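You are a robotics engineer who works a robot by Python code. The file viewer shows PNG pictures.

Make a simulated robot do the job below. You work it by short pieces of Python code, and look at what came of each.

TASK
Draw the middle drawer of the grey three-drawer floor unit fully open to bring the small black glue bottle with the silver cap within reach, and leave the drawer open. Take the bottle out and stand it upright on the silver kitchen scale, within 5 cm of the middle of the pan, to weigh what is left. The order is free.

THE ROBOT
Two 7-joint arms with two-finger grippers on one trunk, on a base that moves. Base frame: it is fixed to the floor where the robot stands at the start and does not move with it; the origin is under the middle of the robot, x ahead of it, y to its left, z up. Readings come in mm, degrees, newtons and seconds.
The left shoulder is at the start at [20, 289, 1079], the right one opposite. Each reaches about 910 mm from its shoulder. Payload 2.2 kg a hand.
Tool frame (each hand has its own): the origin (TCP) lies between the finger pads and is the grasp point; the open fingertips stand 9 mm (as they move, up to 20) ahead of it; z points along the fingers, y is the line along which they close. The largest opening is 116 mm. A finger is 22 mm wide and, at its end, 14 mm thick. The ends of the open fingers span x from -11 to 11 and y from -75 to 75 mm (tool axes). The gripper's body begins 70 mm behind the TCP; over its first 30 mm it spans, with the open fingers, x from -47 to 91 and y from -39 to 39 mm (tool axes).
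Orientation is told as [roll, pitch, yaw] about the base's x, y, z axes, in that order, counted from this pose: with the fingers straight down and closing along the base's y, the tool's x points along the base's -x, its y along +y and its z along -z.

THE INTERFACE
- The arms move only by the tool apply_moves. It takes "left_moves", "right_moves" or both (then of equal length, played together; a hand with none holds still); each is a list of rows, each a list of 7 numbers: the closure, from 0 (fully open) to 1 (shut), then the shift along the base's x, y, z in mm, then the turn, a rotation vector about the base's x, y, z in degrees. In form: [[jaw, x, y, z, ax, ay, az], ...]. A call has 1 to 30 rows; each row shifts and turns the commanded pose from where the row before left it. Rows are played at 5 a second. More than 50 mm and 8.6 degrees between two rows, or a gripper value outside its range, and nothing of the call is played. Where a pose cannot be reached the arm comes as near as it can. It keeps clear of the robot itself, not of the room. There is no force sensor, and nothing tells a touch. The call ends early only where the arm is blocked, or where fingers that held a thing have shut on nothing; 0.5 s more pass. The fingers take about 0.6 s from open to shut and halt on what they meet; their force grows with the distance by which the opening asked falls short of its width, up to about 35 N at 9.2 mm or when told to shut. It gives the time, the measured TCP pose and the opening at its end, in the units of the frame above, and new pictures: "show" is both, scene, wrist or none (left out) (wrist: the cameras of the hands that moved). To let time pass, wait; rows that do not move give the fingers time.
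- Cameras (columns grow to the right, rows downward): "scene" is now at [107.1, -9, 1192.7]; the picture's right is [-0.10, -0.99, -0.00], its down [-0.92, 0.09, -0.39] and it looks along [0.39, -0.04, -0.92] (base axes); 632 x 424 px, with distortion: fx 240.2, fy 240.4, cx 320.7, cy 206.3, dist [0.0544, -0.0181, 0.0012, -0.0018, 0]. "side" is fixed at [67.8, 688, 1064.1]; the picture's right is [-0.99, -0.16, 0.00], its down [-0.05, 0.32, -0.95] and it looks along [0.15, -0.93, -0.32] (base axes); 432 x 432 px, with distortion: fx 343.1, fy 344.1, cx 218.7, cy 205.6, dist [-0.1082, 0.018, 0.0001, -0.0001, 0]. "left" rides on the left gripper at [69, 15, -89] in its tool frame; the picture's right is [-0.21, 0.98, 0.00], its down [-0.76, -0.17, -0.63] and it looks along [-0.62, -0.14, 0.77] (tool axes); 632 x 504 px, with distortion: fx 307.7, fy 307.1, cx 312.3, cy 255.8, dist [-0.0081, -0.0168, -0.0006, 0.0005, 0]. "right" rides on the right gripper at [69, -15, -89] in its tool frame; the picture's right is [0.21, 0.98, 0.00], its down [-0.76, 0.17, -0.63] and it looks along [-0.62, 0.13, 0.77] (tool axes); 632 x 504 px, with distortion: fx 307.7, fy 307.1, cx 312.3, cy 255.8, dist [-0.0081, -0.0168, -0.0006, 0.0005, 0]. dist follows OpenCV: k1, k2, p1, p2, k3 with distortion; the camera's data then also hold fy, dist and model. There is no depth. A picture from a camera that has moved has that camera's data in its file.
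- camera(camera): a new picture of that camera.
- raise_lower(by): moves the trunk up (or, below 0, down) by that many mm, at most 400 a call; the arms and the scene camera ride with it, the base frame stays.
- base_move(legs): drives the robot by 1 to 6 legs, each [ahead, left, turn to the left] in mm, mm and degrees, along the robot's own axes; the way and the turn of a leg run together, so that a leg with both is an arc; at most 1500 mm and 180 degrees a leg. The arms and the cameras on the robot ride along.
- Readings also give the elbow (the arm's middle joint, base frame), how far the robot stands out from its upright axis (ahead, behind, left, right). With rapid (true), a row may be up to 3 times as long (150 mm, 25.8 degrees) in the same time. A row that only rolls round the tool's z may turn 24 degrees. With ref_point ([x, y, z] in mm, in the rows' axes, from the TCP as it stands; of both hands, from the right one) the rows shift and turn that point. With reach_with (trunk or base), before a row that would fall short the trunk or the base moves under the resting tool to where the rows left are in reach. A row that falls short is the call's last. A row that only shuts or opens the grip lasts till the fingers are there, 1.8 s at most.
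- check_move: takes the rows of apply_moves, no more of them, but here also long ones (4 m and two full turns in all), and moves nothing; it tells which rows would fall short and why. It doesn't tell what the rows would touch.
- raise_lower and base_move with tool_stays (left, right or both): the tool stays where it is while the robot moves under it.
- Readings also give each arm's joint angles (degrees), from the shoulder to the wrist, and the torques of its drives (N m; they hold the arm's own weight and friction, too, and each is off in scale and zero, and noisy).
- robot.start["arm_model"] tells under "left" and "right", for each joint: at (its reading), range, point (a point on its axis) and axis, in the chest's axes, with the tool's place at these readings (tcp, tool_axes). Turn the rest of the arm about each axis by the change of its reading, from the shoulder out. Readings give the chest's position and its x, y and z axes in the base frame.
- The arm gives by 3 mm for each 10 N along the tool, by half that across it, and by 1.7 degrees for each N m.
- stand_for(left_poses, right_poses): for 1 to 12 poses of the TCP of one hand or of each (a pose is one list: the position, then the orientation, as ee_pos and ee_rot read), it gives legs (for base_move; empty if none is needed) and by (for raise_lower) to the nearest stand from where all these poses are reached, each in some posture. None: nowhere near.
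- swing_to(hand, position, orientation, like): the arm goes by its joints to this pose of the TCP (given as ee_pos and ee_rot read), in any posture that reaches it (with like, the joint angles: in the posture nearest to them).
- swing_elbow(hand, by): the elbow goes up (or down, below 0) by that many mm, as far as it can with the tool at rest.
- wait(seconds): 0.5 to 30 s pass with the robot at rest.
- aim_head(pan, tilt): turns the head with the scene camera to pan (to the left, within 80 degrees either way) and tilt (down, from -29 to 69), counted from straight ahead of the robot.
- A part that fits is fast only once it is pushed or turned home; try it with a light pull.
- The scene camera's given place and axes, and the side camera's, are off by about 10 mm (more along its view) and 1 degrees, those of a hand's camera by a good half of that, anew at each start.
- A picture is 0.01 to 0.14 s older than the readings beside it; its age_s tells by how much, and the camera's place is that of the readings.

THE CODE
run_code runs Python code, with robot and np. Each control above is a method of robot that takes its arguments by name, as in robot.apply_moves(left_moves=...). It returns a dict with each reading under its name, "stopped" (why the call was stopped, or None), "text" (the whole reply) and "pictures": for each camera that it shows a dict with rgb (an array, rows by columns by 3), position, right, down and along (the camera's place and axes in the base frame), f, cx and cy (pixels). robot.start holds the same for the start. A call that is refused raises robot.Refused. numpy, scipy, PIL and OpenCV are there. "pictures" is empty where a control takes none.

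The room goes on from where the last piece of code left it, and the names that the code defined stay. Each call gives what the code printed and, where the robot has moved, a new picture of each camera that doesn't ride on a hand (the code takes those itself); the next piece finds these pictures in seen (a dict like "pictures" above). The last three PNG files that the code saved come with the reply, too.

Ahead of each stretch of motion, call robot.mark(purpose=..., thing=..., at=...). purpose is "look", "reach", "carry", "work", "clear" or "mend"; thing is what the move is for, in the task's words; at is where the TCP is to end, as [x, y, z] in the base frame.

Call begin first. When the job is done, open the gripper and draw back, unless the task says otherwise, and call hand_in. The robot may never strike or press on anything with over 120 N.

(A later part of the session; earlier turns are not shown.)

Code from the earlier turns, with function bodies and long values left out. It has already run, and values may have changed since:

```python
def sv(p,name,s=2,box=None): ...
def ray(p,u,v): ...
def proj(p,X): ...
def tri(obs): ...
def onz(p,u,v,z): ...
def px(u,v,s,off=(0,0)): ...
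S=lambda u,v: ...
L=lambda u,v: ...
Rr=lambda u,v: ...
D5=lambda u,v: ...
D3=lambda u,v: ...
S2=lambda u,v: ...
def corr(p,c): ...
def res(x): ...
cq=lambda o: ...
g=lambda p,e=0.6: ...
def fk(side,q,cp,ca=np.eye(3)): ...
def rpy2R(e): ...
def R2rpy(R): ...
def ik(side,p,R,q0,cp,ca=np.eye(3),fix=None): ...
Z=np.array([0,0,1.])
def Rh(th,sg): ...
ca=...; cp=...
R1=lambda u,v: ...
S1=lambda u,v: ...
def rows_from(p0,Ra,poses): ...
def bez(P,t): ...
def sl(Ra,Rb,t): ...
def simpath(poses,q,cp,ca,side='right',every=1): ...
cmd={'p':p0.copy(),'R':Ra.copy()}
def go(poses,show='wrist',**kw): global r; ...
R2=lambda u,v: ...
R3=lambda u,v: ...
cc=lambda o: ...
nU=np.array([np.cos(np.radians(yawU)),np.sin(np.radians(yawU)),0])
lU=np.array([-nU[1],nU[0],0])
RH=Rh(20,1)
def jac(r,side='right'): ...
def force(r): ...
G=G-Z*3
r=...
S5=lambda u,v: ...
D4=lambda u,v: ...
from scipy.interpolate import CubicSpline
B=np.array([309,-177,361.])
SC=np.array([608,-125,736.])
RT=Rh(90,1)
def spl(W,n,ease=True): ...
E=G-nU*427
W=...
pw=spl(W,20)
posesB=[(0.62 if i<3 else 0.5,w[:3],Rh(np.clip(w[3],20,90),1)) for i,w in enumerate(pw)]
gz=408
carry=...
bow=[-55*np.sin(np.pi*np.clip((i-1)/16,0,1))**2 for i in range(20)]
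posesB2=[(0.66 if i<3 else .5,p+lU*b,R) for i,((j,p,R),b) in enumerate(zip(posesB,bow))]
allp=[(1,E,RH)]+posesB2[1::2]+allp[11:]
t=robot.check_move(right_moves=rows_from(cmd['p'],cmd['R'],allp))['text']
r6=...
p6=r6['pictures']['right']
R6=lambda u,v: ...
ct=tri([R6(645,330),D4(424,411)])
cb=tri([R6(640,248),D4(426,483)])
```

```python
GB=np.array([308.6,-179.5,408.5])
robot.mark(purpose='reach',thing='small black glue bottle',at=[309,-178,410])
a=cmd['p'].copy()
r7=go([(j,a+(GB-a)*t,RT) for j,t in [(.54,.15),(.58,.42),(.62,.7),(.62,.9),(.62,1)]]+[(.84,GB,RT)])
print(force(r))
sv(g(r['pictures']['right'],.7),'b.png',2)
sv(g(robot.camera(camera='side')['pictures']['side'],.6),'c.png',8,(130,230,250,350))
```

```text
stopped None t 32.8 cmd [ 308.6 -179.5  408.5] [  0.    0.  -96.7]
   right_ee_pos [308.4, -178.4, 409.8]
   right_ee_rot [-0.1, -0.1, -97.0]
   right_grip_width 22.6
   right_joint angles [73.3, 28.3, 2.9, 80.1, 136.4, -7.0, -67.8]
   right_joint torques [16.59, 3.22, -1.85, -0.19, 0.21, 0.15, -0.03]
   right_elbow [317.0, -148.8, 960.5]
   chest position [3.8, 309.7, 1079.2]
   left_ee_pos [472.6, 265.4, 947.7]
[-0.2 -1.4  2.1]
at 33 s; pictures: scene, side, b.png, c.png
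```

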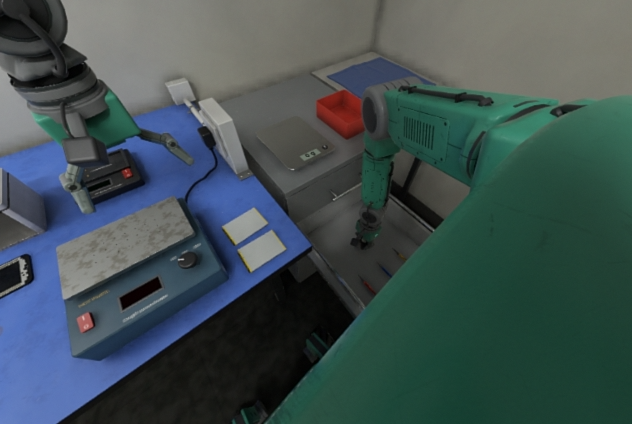

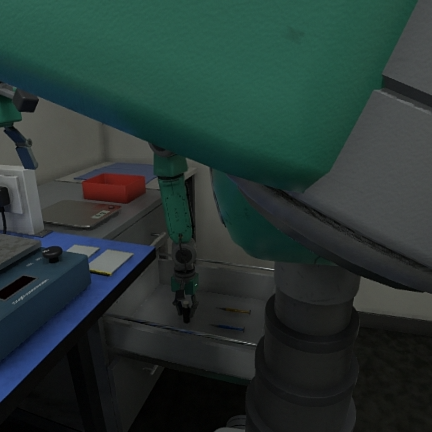

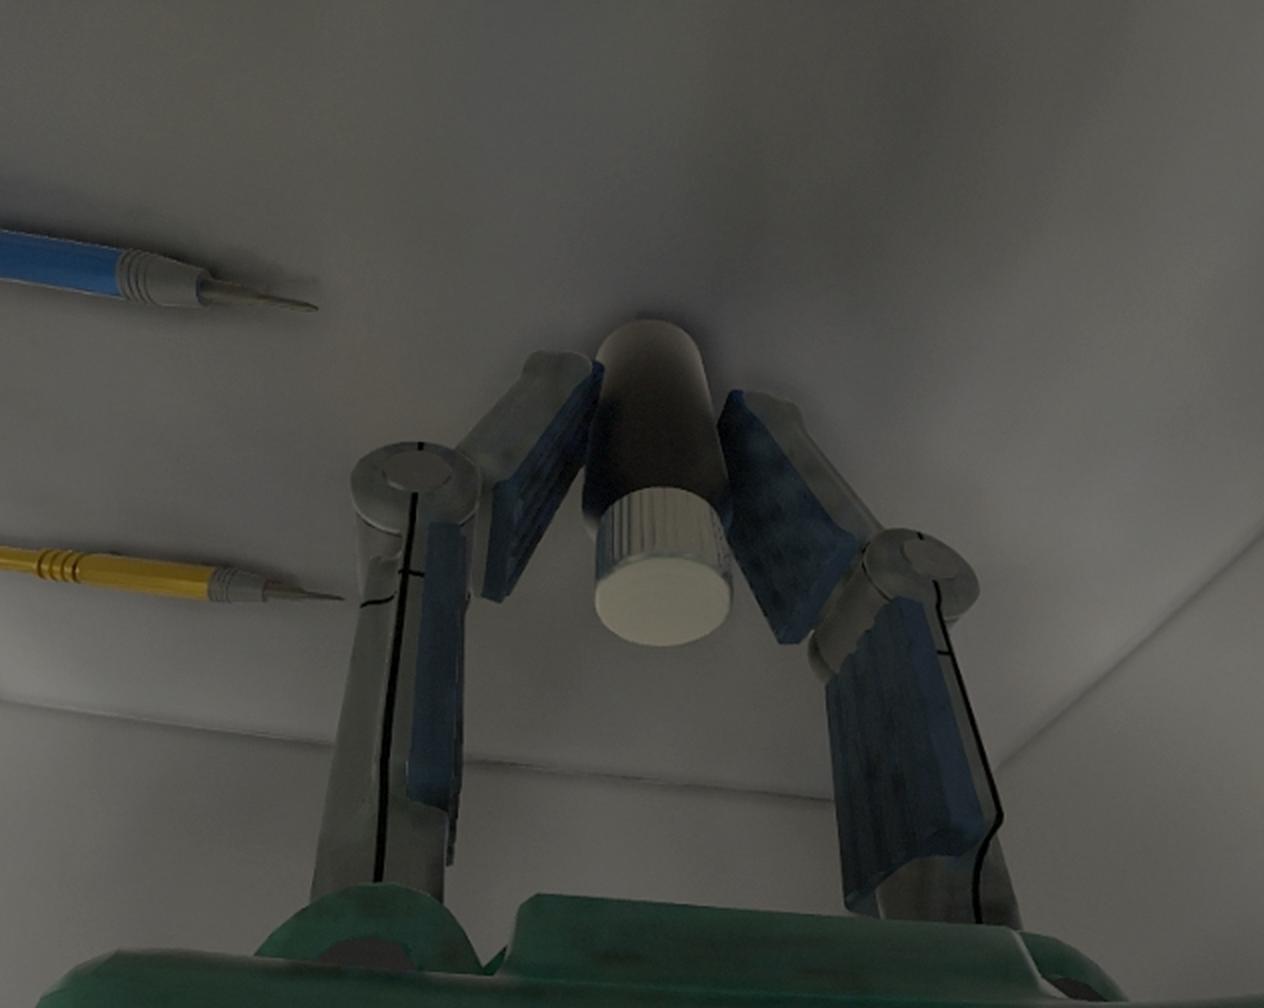

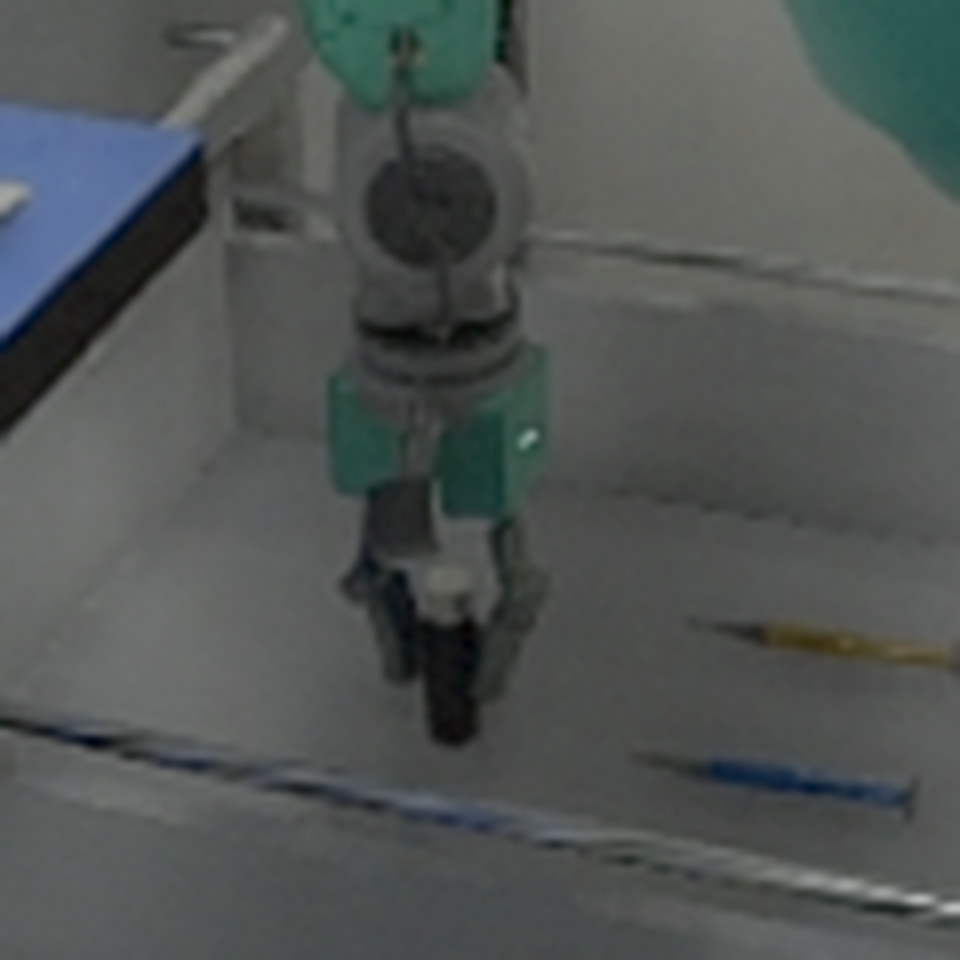

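```python
carry=spl([GB,[GB[0],GB[1],520],[GB[0]+2,GB[1]+2,700],[GB[0]+65,GB[1]+12,822],[SC[0]-100,SC[1]-15,850],[SC[0]+3,SC[1]-2,808]],24)
ps=[(.84,w,RT) for w in carry]
print(carry.round(),np.linalg.norm(np.diff(carry,axis=0),axis=1).max())
t=robot.check_move(right_moves=rows_from(cmd['p'],cmd['R'],ps+[(.84,carry[-1]-Z*35,RT),(.5,carry[-1]+Z*90,RT)]))['text'];print(t)
if t.startswith('every'):
    robot.mark(purpose='carry',thing='small black glue bottle',at=[611,-125,780])
    r8=go(ps,show='both')
    sv(g(r['pictures']['right'],.8),'b.png',2)
    s8=robot.camera(camera='side')['pictures']['side']
    sv(g(s8,.6),'c.png',8,(20,130,140,250))
    sv(g(r8['pictures']['scene'],.8),'a.png',6,(220,40,380,200))
```

```text
[[ 309. -180.  423.]
 [ 309. -180.  441.]
 [ 309. -180.  463.]
 [ 309. -180.  487.]
 [ 309. -180.  514.]
 [ 308. -179.  544.]
 [ 306. -179.  575.]
 [ 305. -179.  607.]
 [ 305. -179.  642.]
 [ 307. -178.  677.]
 [ 313. -177.  713.]
 [ 324. -176.  749.]
 [ 340. -174.  783.]
 [ 362. -170.  811.]
 [ 389. -164.  832.]
 [ 420. -158.  846.]
 [ 453. -151.  852.]
 [ 485. -144.  853.]
 [ 514. -139.  849.]
 [ 540. -135.  841.]
 [ 562. -132.  832.]
 [ 582. -130.  823.]
 [ 598. -128.  815.]
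 [ 611. -127.  808.]] 37.68010159639975
every row is in reach
stopped None t 38.5 cmd [ 611. -127.  808.] [  0.    0.  -96.7]
   right_ee_pos [611.9, -124.5, 809.3]
   right_ee_rot [-0.1, -0.1, -97.0]
   right_grip_width 22.6
   right_joint angles [117.0, 28.6, 19.5, 70.4, 141.3, 53.8, -74.9]
   right_joint torques [24.69, -4.37, 3.15, -5.29, 0.29, 0.07, -0.01]
   right_elbow [322.2, -143.4, 1202.3]
   chest position [6.6, 308.8, 1078.7]
   left_ee_pos [472.6, 265.3, 947.7]
at 39 s; pictures: scene, side, b.png, c.png, a.png
```

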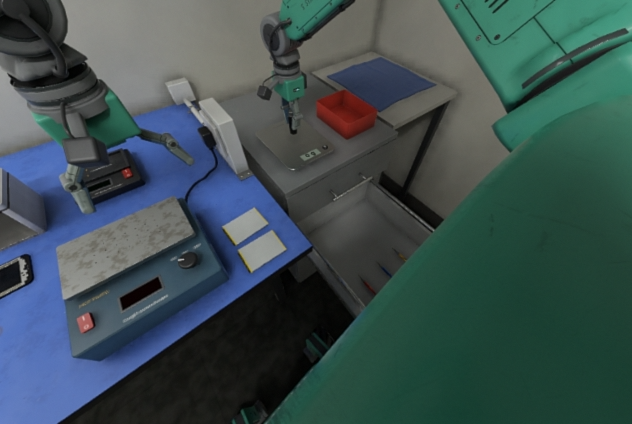

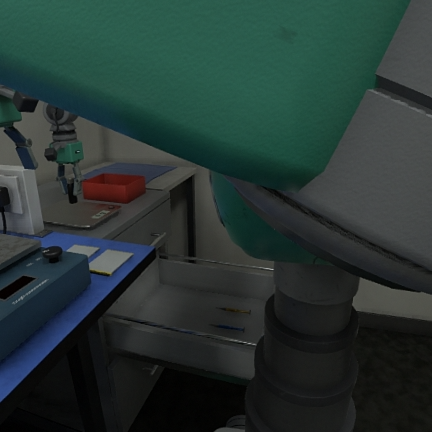

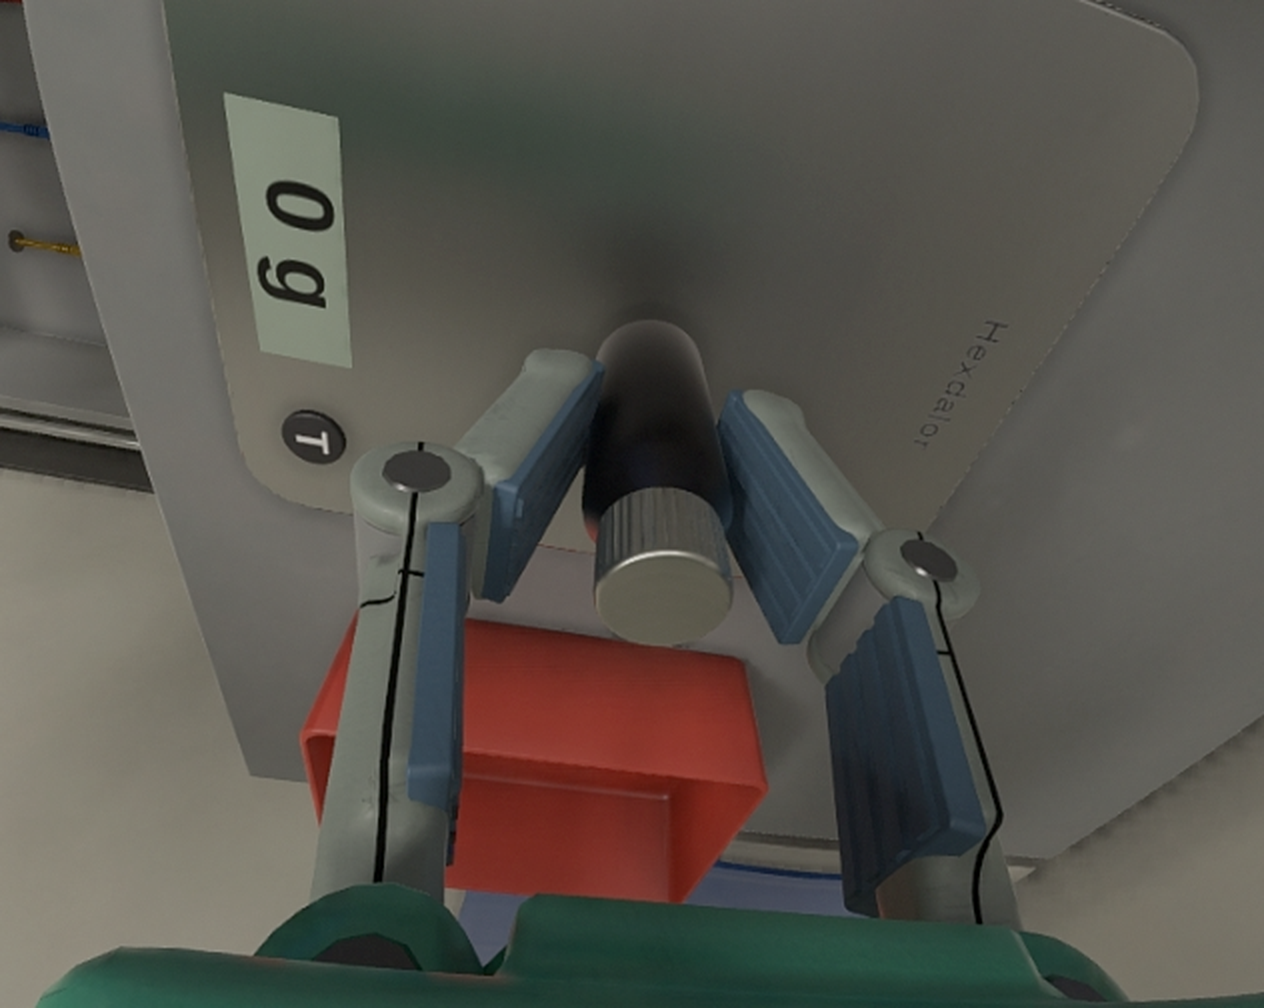

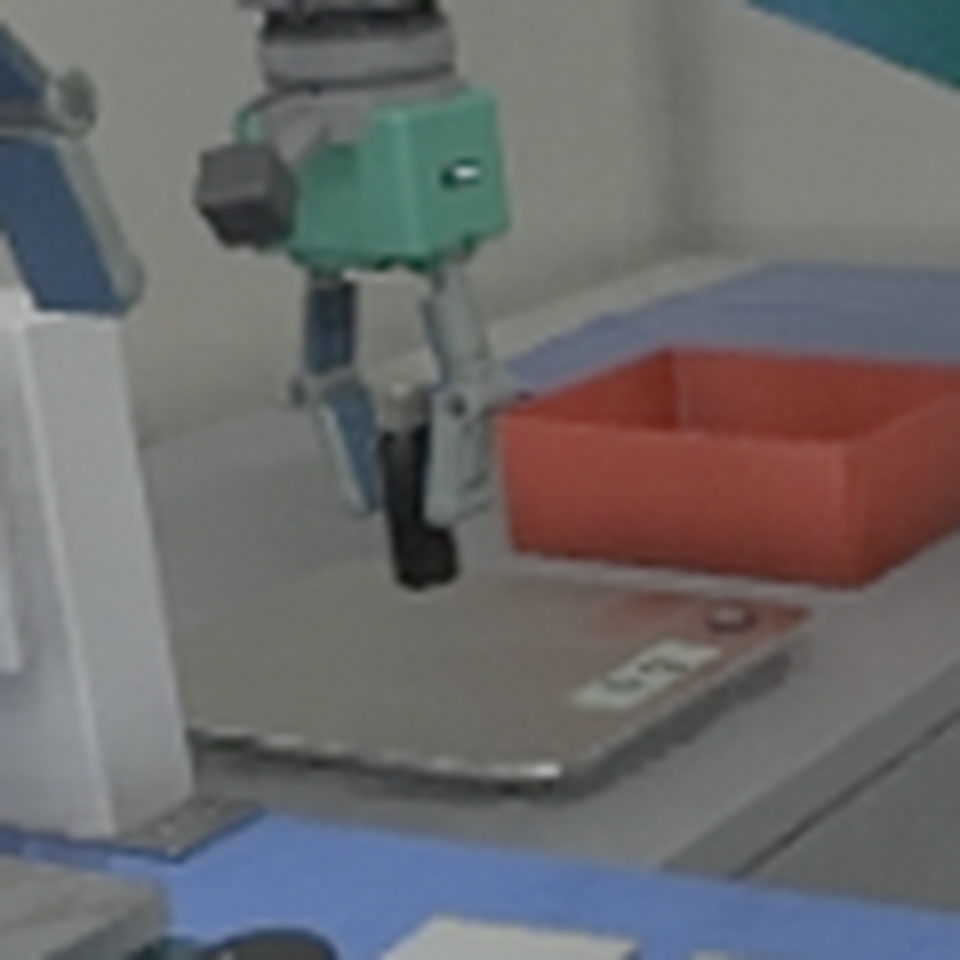

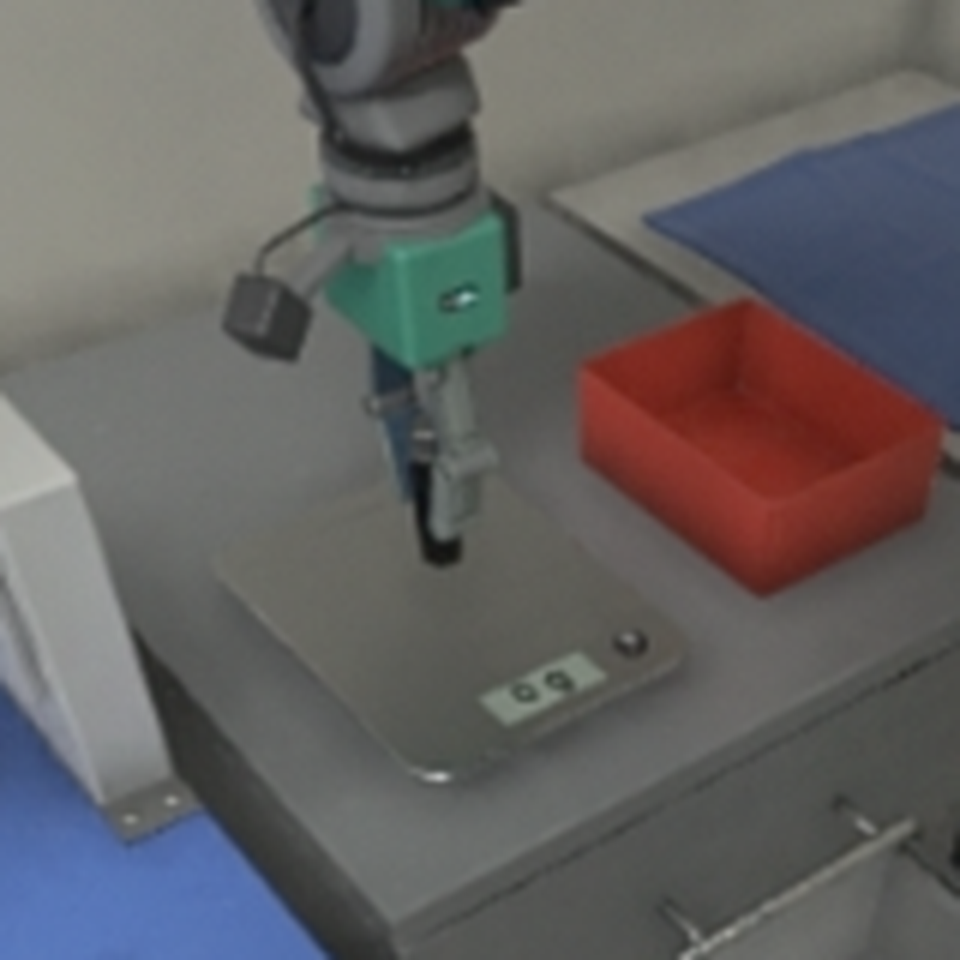

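```python
p8=r8['pictures']['right'];p8['name']='right';p7=r7['pictures']['right'];p7['name']='right';s8['name']='side'
R8=lambda u,v:cc((p8,*px(u,v,2)));R7=lambda u,v:cc((p7,*px(u,v,2)));D8=lambda u,v:cc((s8,*px(u,v,8,(20,130))))
for a,b,c in [((224,93),(685,425),(569,333)),((339,117),(672,458),(575,374)),((352,368),(580,430),(468,385)),((260,350),(590,397),(457,343)),((960,386),(557,612),(570,583)),((314,437),(545,403),(417,369))]:
    print(tri([R8(*a),cc(R1(*b))]),tri([R8(*a),cc(L(*c))]))
print('side',tri([R8(314,437),D8(729,615)]),tri([R8(339,117),D8(570,700)]),tri([R8(260,350),D8(722,650)]))
print('bottle base now',tri([R8(650,366),D8(428,577)]))
print('drawer: blue tip',tri([R6(429,205),R7(318,308)]),'base',tri([R6(640,248),R7(650,366)]),tri([D4(426,483),R7(650,366)]),'cap',tri([R6(645,330),R7(664,600)]))
```

```text
(array([515.8, -82.8, 735.6]), [0.1, 0.1]) (array([516.3, -82.4, 736.4]), [0.2, 0.2])
(array([540.3, -84.9, 737. ]), [0.3, 0.3]) (array([539.9, -85.4, 735.9]), [0.1, 0.1])
(array([ 532.8, -145. ,  736.2]), [0.0, 0.0]) (array([ 533. , -144.9,  736.6]), [0.1, 0.1])
(array([ 508.9, -142.6,  736.1]), [0.6, 0.6]) (array([ 508.7, -141.9,  736. ]), [0.2, 0.2])
(array([ 701. , -134.2,  735.1]), [0.2, 0.2]) (array([ 703.2, -135.4,  731.4]), [0.7, 0.7])
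(array([ 518.1, -168.4,  737.2]), [0.3, 0.3]) (array([ 517.7, -168.5,  736.6]), [0.0, 0.0])
side (array([ 519. , -166.8,  739. ]), [0.0, 0.0]) (array([538.8, -86.1, 734.9]), [0.9, 0.9]) (array([ 509.2, -141.6,  735.8]), [0.6, 0.6])
bottle base now (array([ 611.4, -124.8,  761.7]), [0.2, 0.2])
drawer: blue tip (array([ 236.6, -171. ,  363.6]), [0.2, 0.2]) base (array([ 308.9, -180.2,  357. ]), [0.5, 0.5]) (array([ 307.8, -173.7,  370.5]), [0.6, 0.6]) cap (array([ 308.8, -180.3,  431.3]), [0.6, 0.6])
at 39 s; pictures: none, as the robot has not moved
```

```python
a=cmd['p'].copy()
robot.mark(purpose='carry',thing='small black glue bottle',at=[611,-125,780])
r9=go([(.84,a-Z*d,RT) for d in (8,16,22,26,28)])
print(force(r8),force(r9))
sv(g(robot.camera(camera='right')['pictures']['right'],.8),'b.png',2)
sv(g(robot.camera(camera='side')['pictures']['side'],.6),'c.png',8,(20,130,140,250))
```

```text
stopped None t 39.8 cmd [ 611. -127.  780.] [  0.    0.  -96.7]
   right_ee_pos [612.7, -123.0, 783.2]
   right_ee_rot [0.0, -0.1, -97.0]
   right_grip_width 22.6
   right_joint angles [113.9, 28.5, 20.0, 69.6, 140.6, 51.6, -74.5]
   right_joint torques [23.94, -4.14, 3.13, -3.92, 0.42, 0.01, 0.0]
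   right_elbow [329.8, -143.5, 1188.2]
   chest position [6.3, 308.9, 1078.8]
   left_ee_pos [472.4, 265.4, 947.8]
[-0.9  0.   0. ] [-1.1  1.1 -2.1]
at 40 s; pictures: scene, side, b.png, c.png
```

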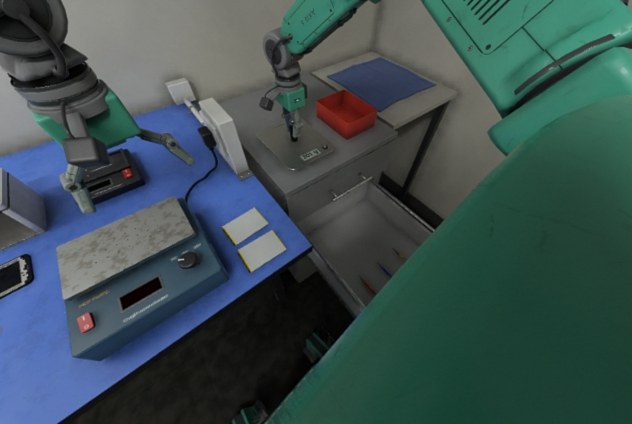

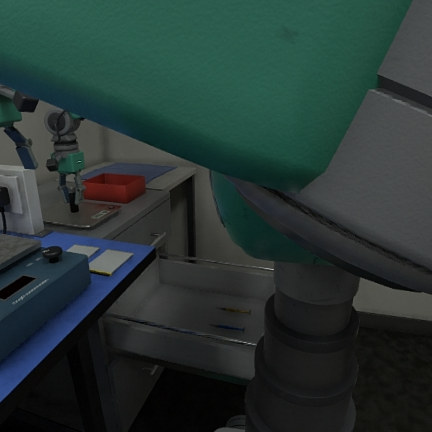

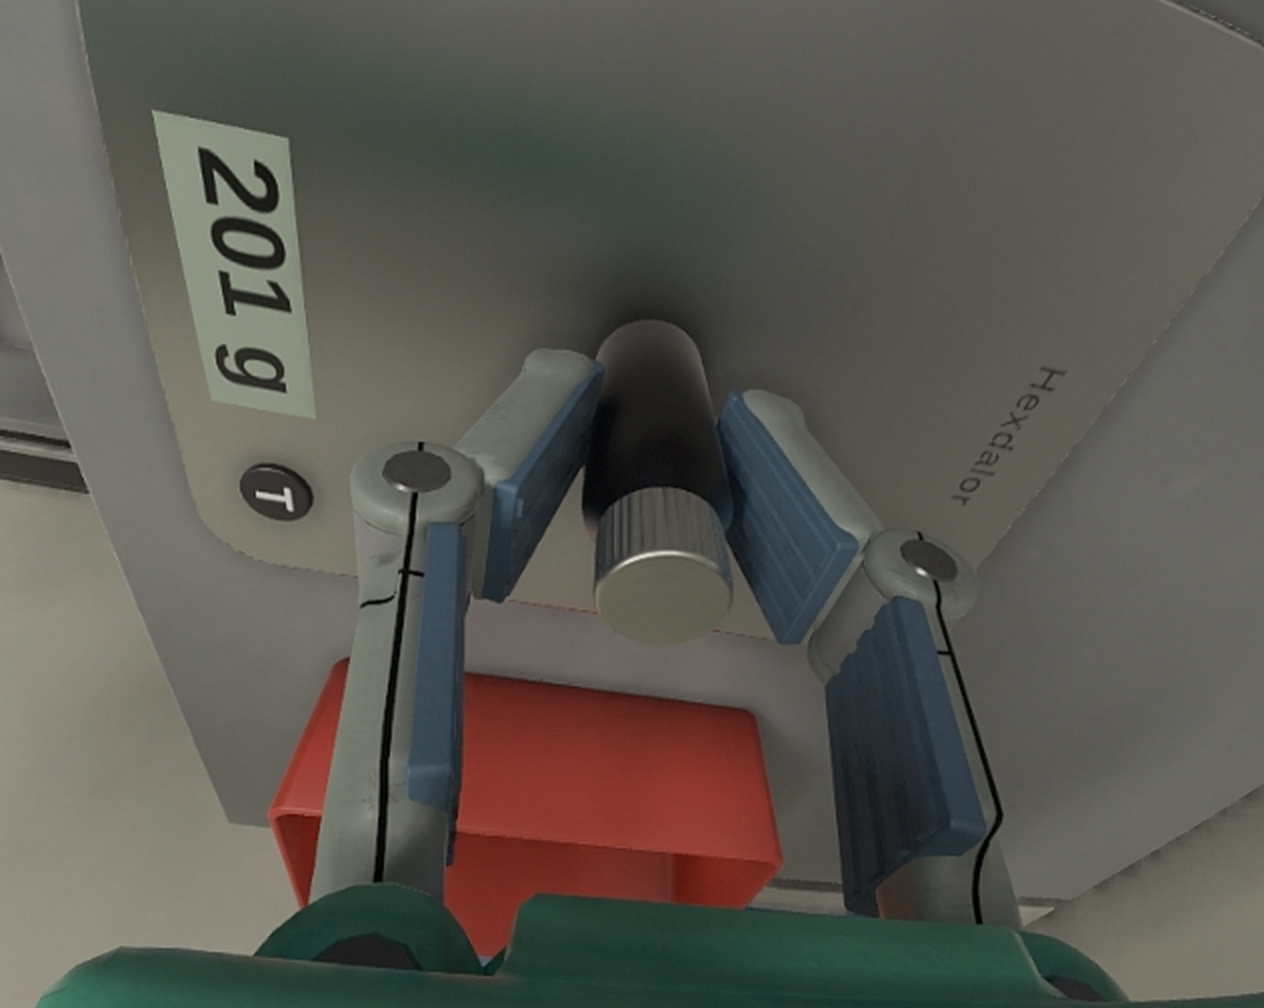

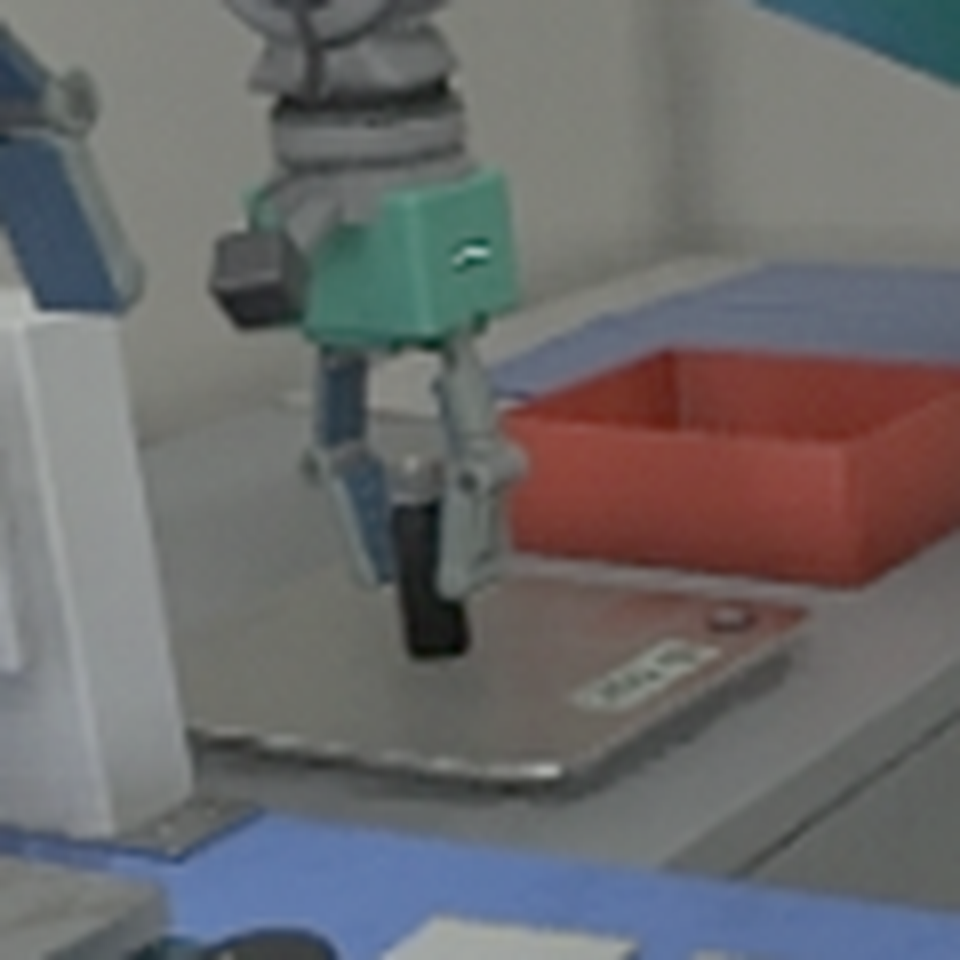

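```python
a=cmd['p'].copy()
robot.mark(purpose='clear',thing='small black glue bottle',at=(a+[-45,0,150]).round().tolist())
r10=go([(.55,a,RT)]+[(j,a+np.array(d),RT) for j,d in [(.45,[0,0,12]),(.3,[0,0,38]),(.15,[0,0,72]),(0,[-10,0,106]),(0,[-28,0,134]),(0,[-45,0,150])]])
PF={c:robot.camera(camera=c)['pictures'][c] for c in ['scene','right','side']}
sv(g(PF['right'],.8),'a.png',2)
sv(g(PF['side'],.6),'b.png',4,(20,130,340,432))
sv(g(PF['scene'],.7),'c.png',4,(220,60,500,360))
```

```text
stopped None t 42.1 cmd [ 566. -127.  930.] [  0.    0.  -96.7]
   right_ee_pos [565.4, -124.6, 932.3]
   right_ee_rot [0.0, 0.1, -97.0]
   right_grip_width 113.9
   right_joint angles [136.4, 32.3, 16.6, 83.6, 139.6, 61.2, -71.3]
   right_joint torques [20.56, -6.73, 4.22, -5.53, 0.4, 0.16, -0.08]
   right_elbow [254.7, -166.1, 1281.9]
   chest position [5.9, 309.0, 1077.7]
   left_ee_pos [472.5, 265.4, 947.8]
at 42 s; pictures: scene, side, a.png, b.png, c.png
```

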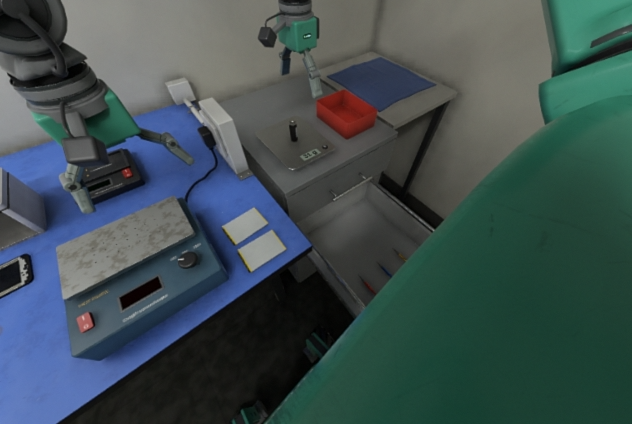

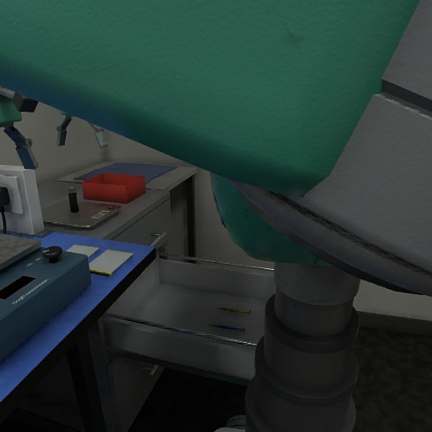

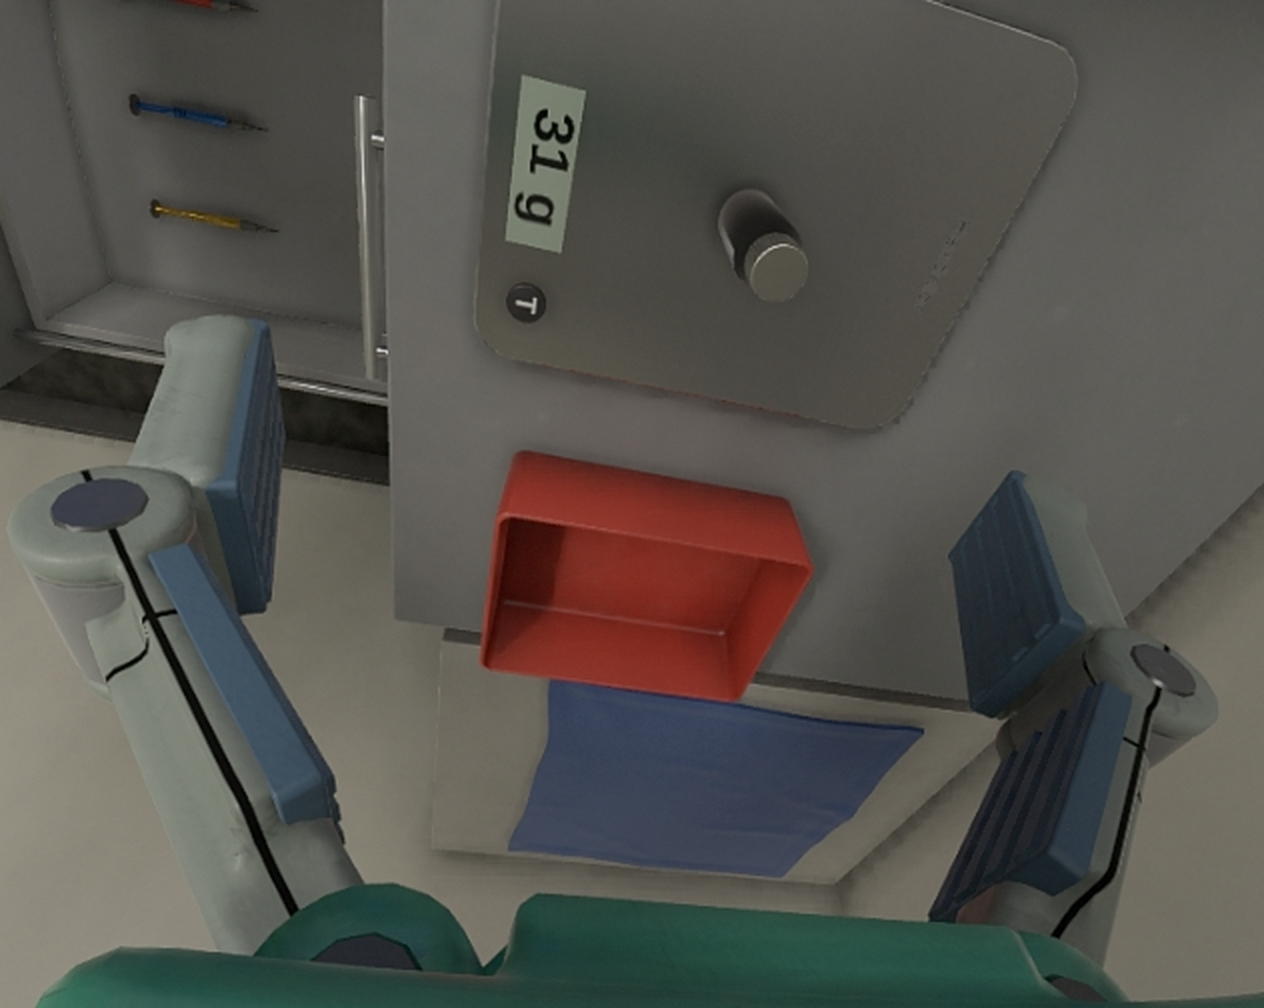

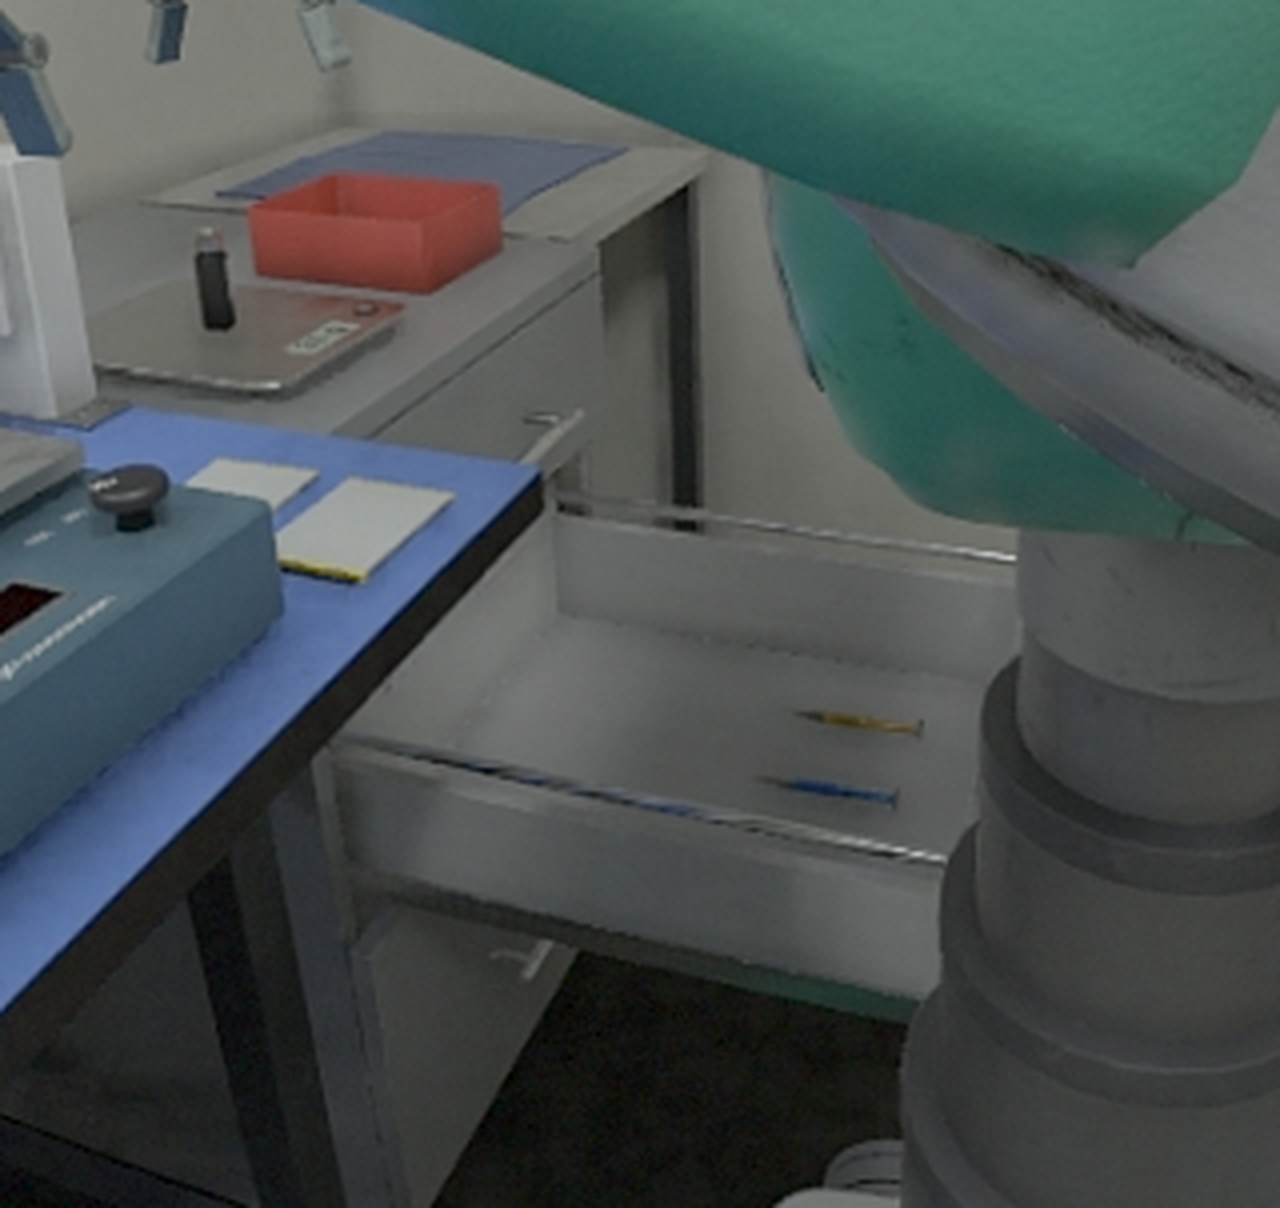

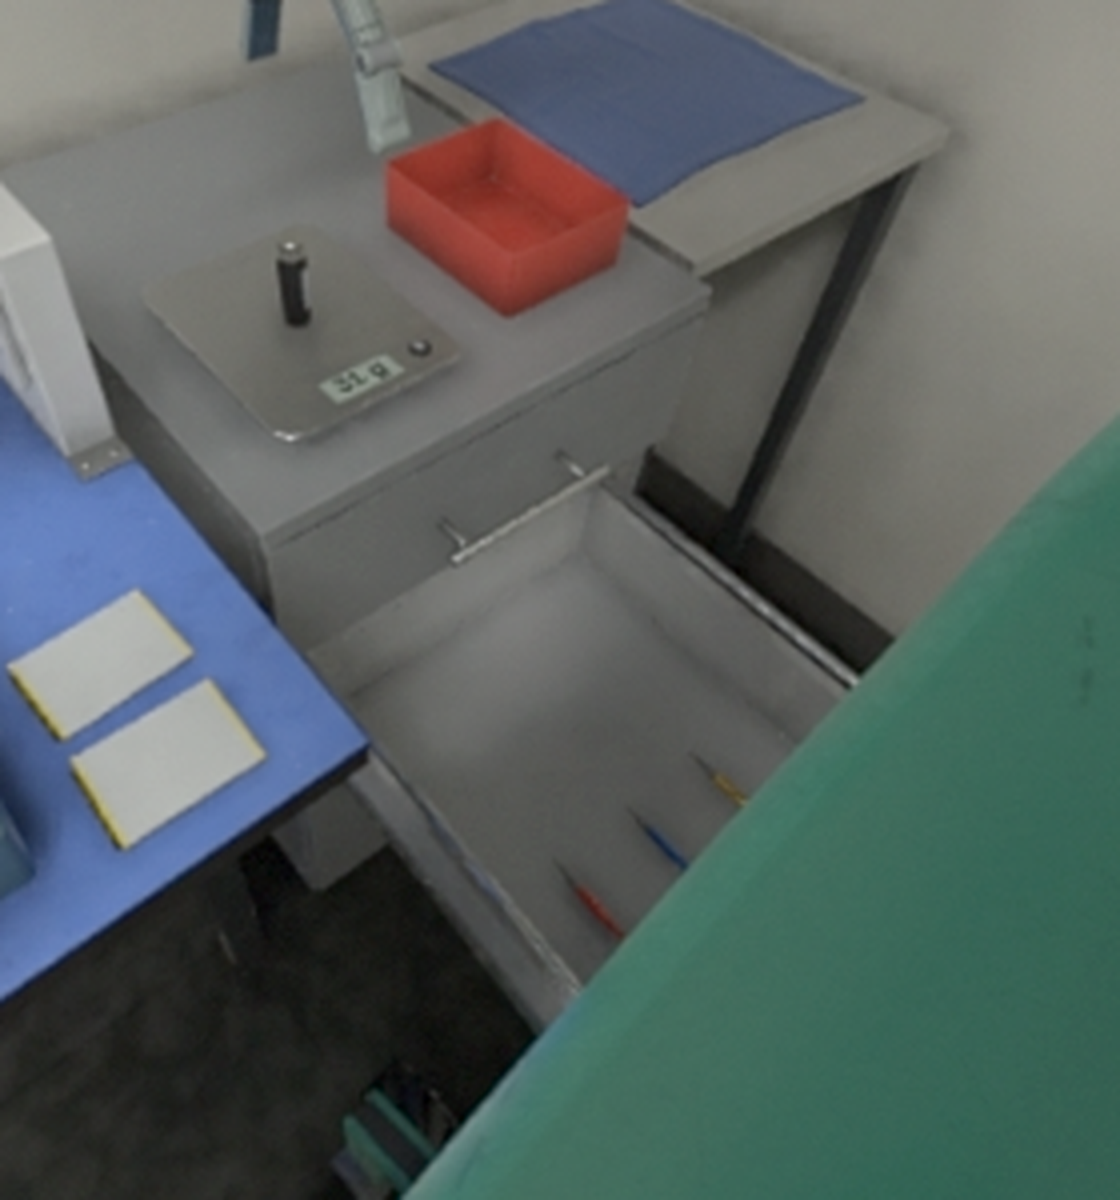

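Request:
hand_in()

```text
Handed in.
```

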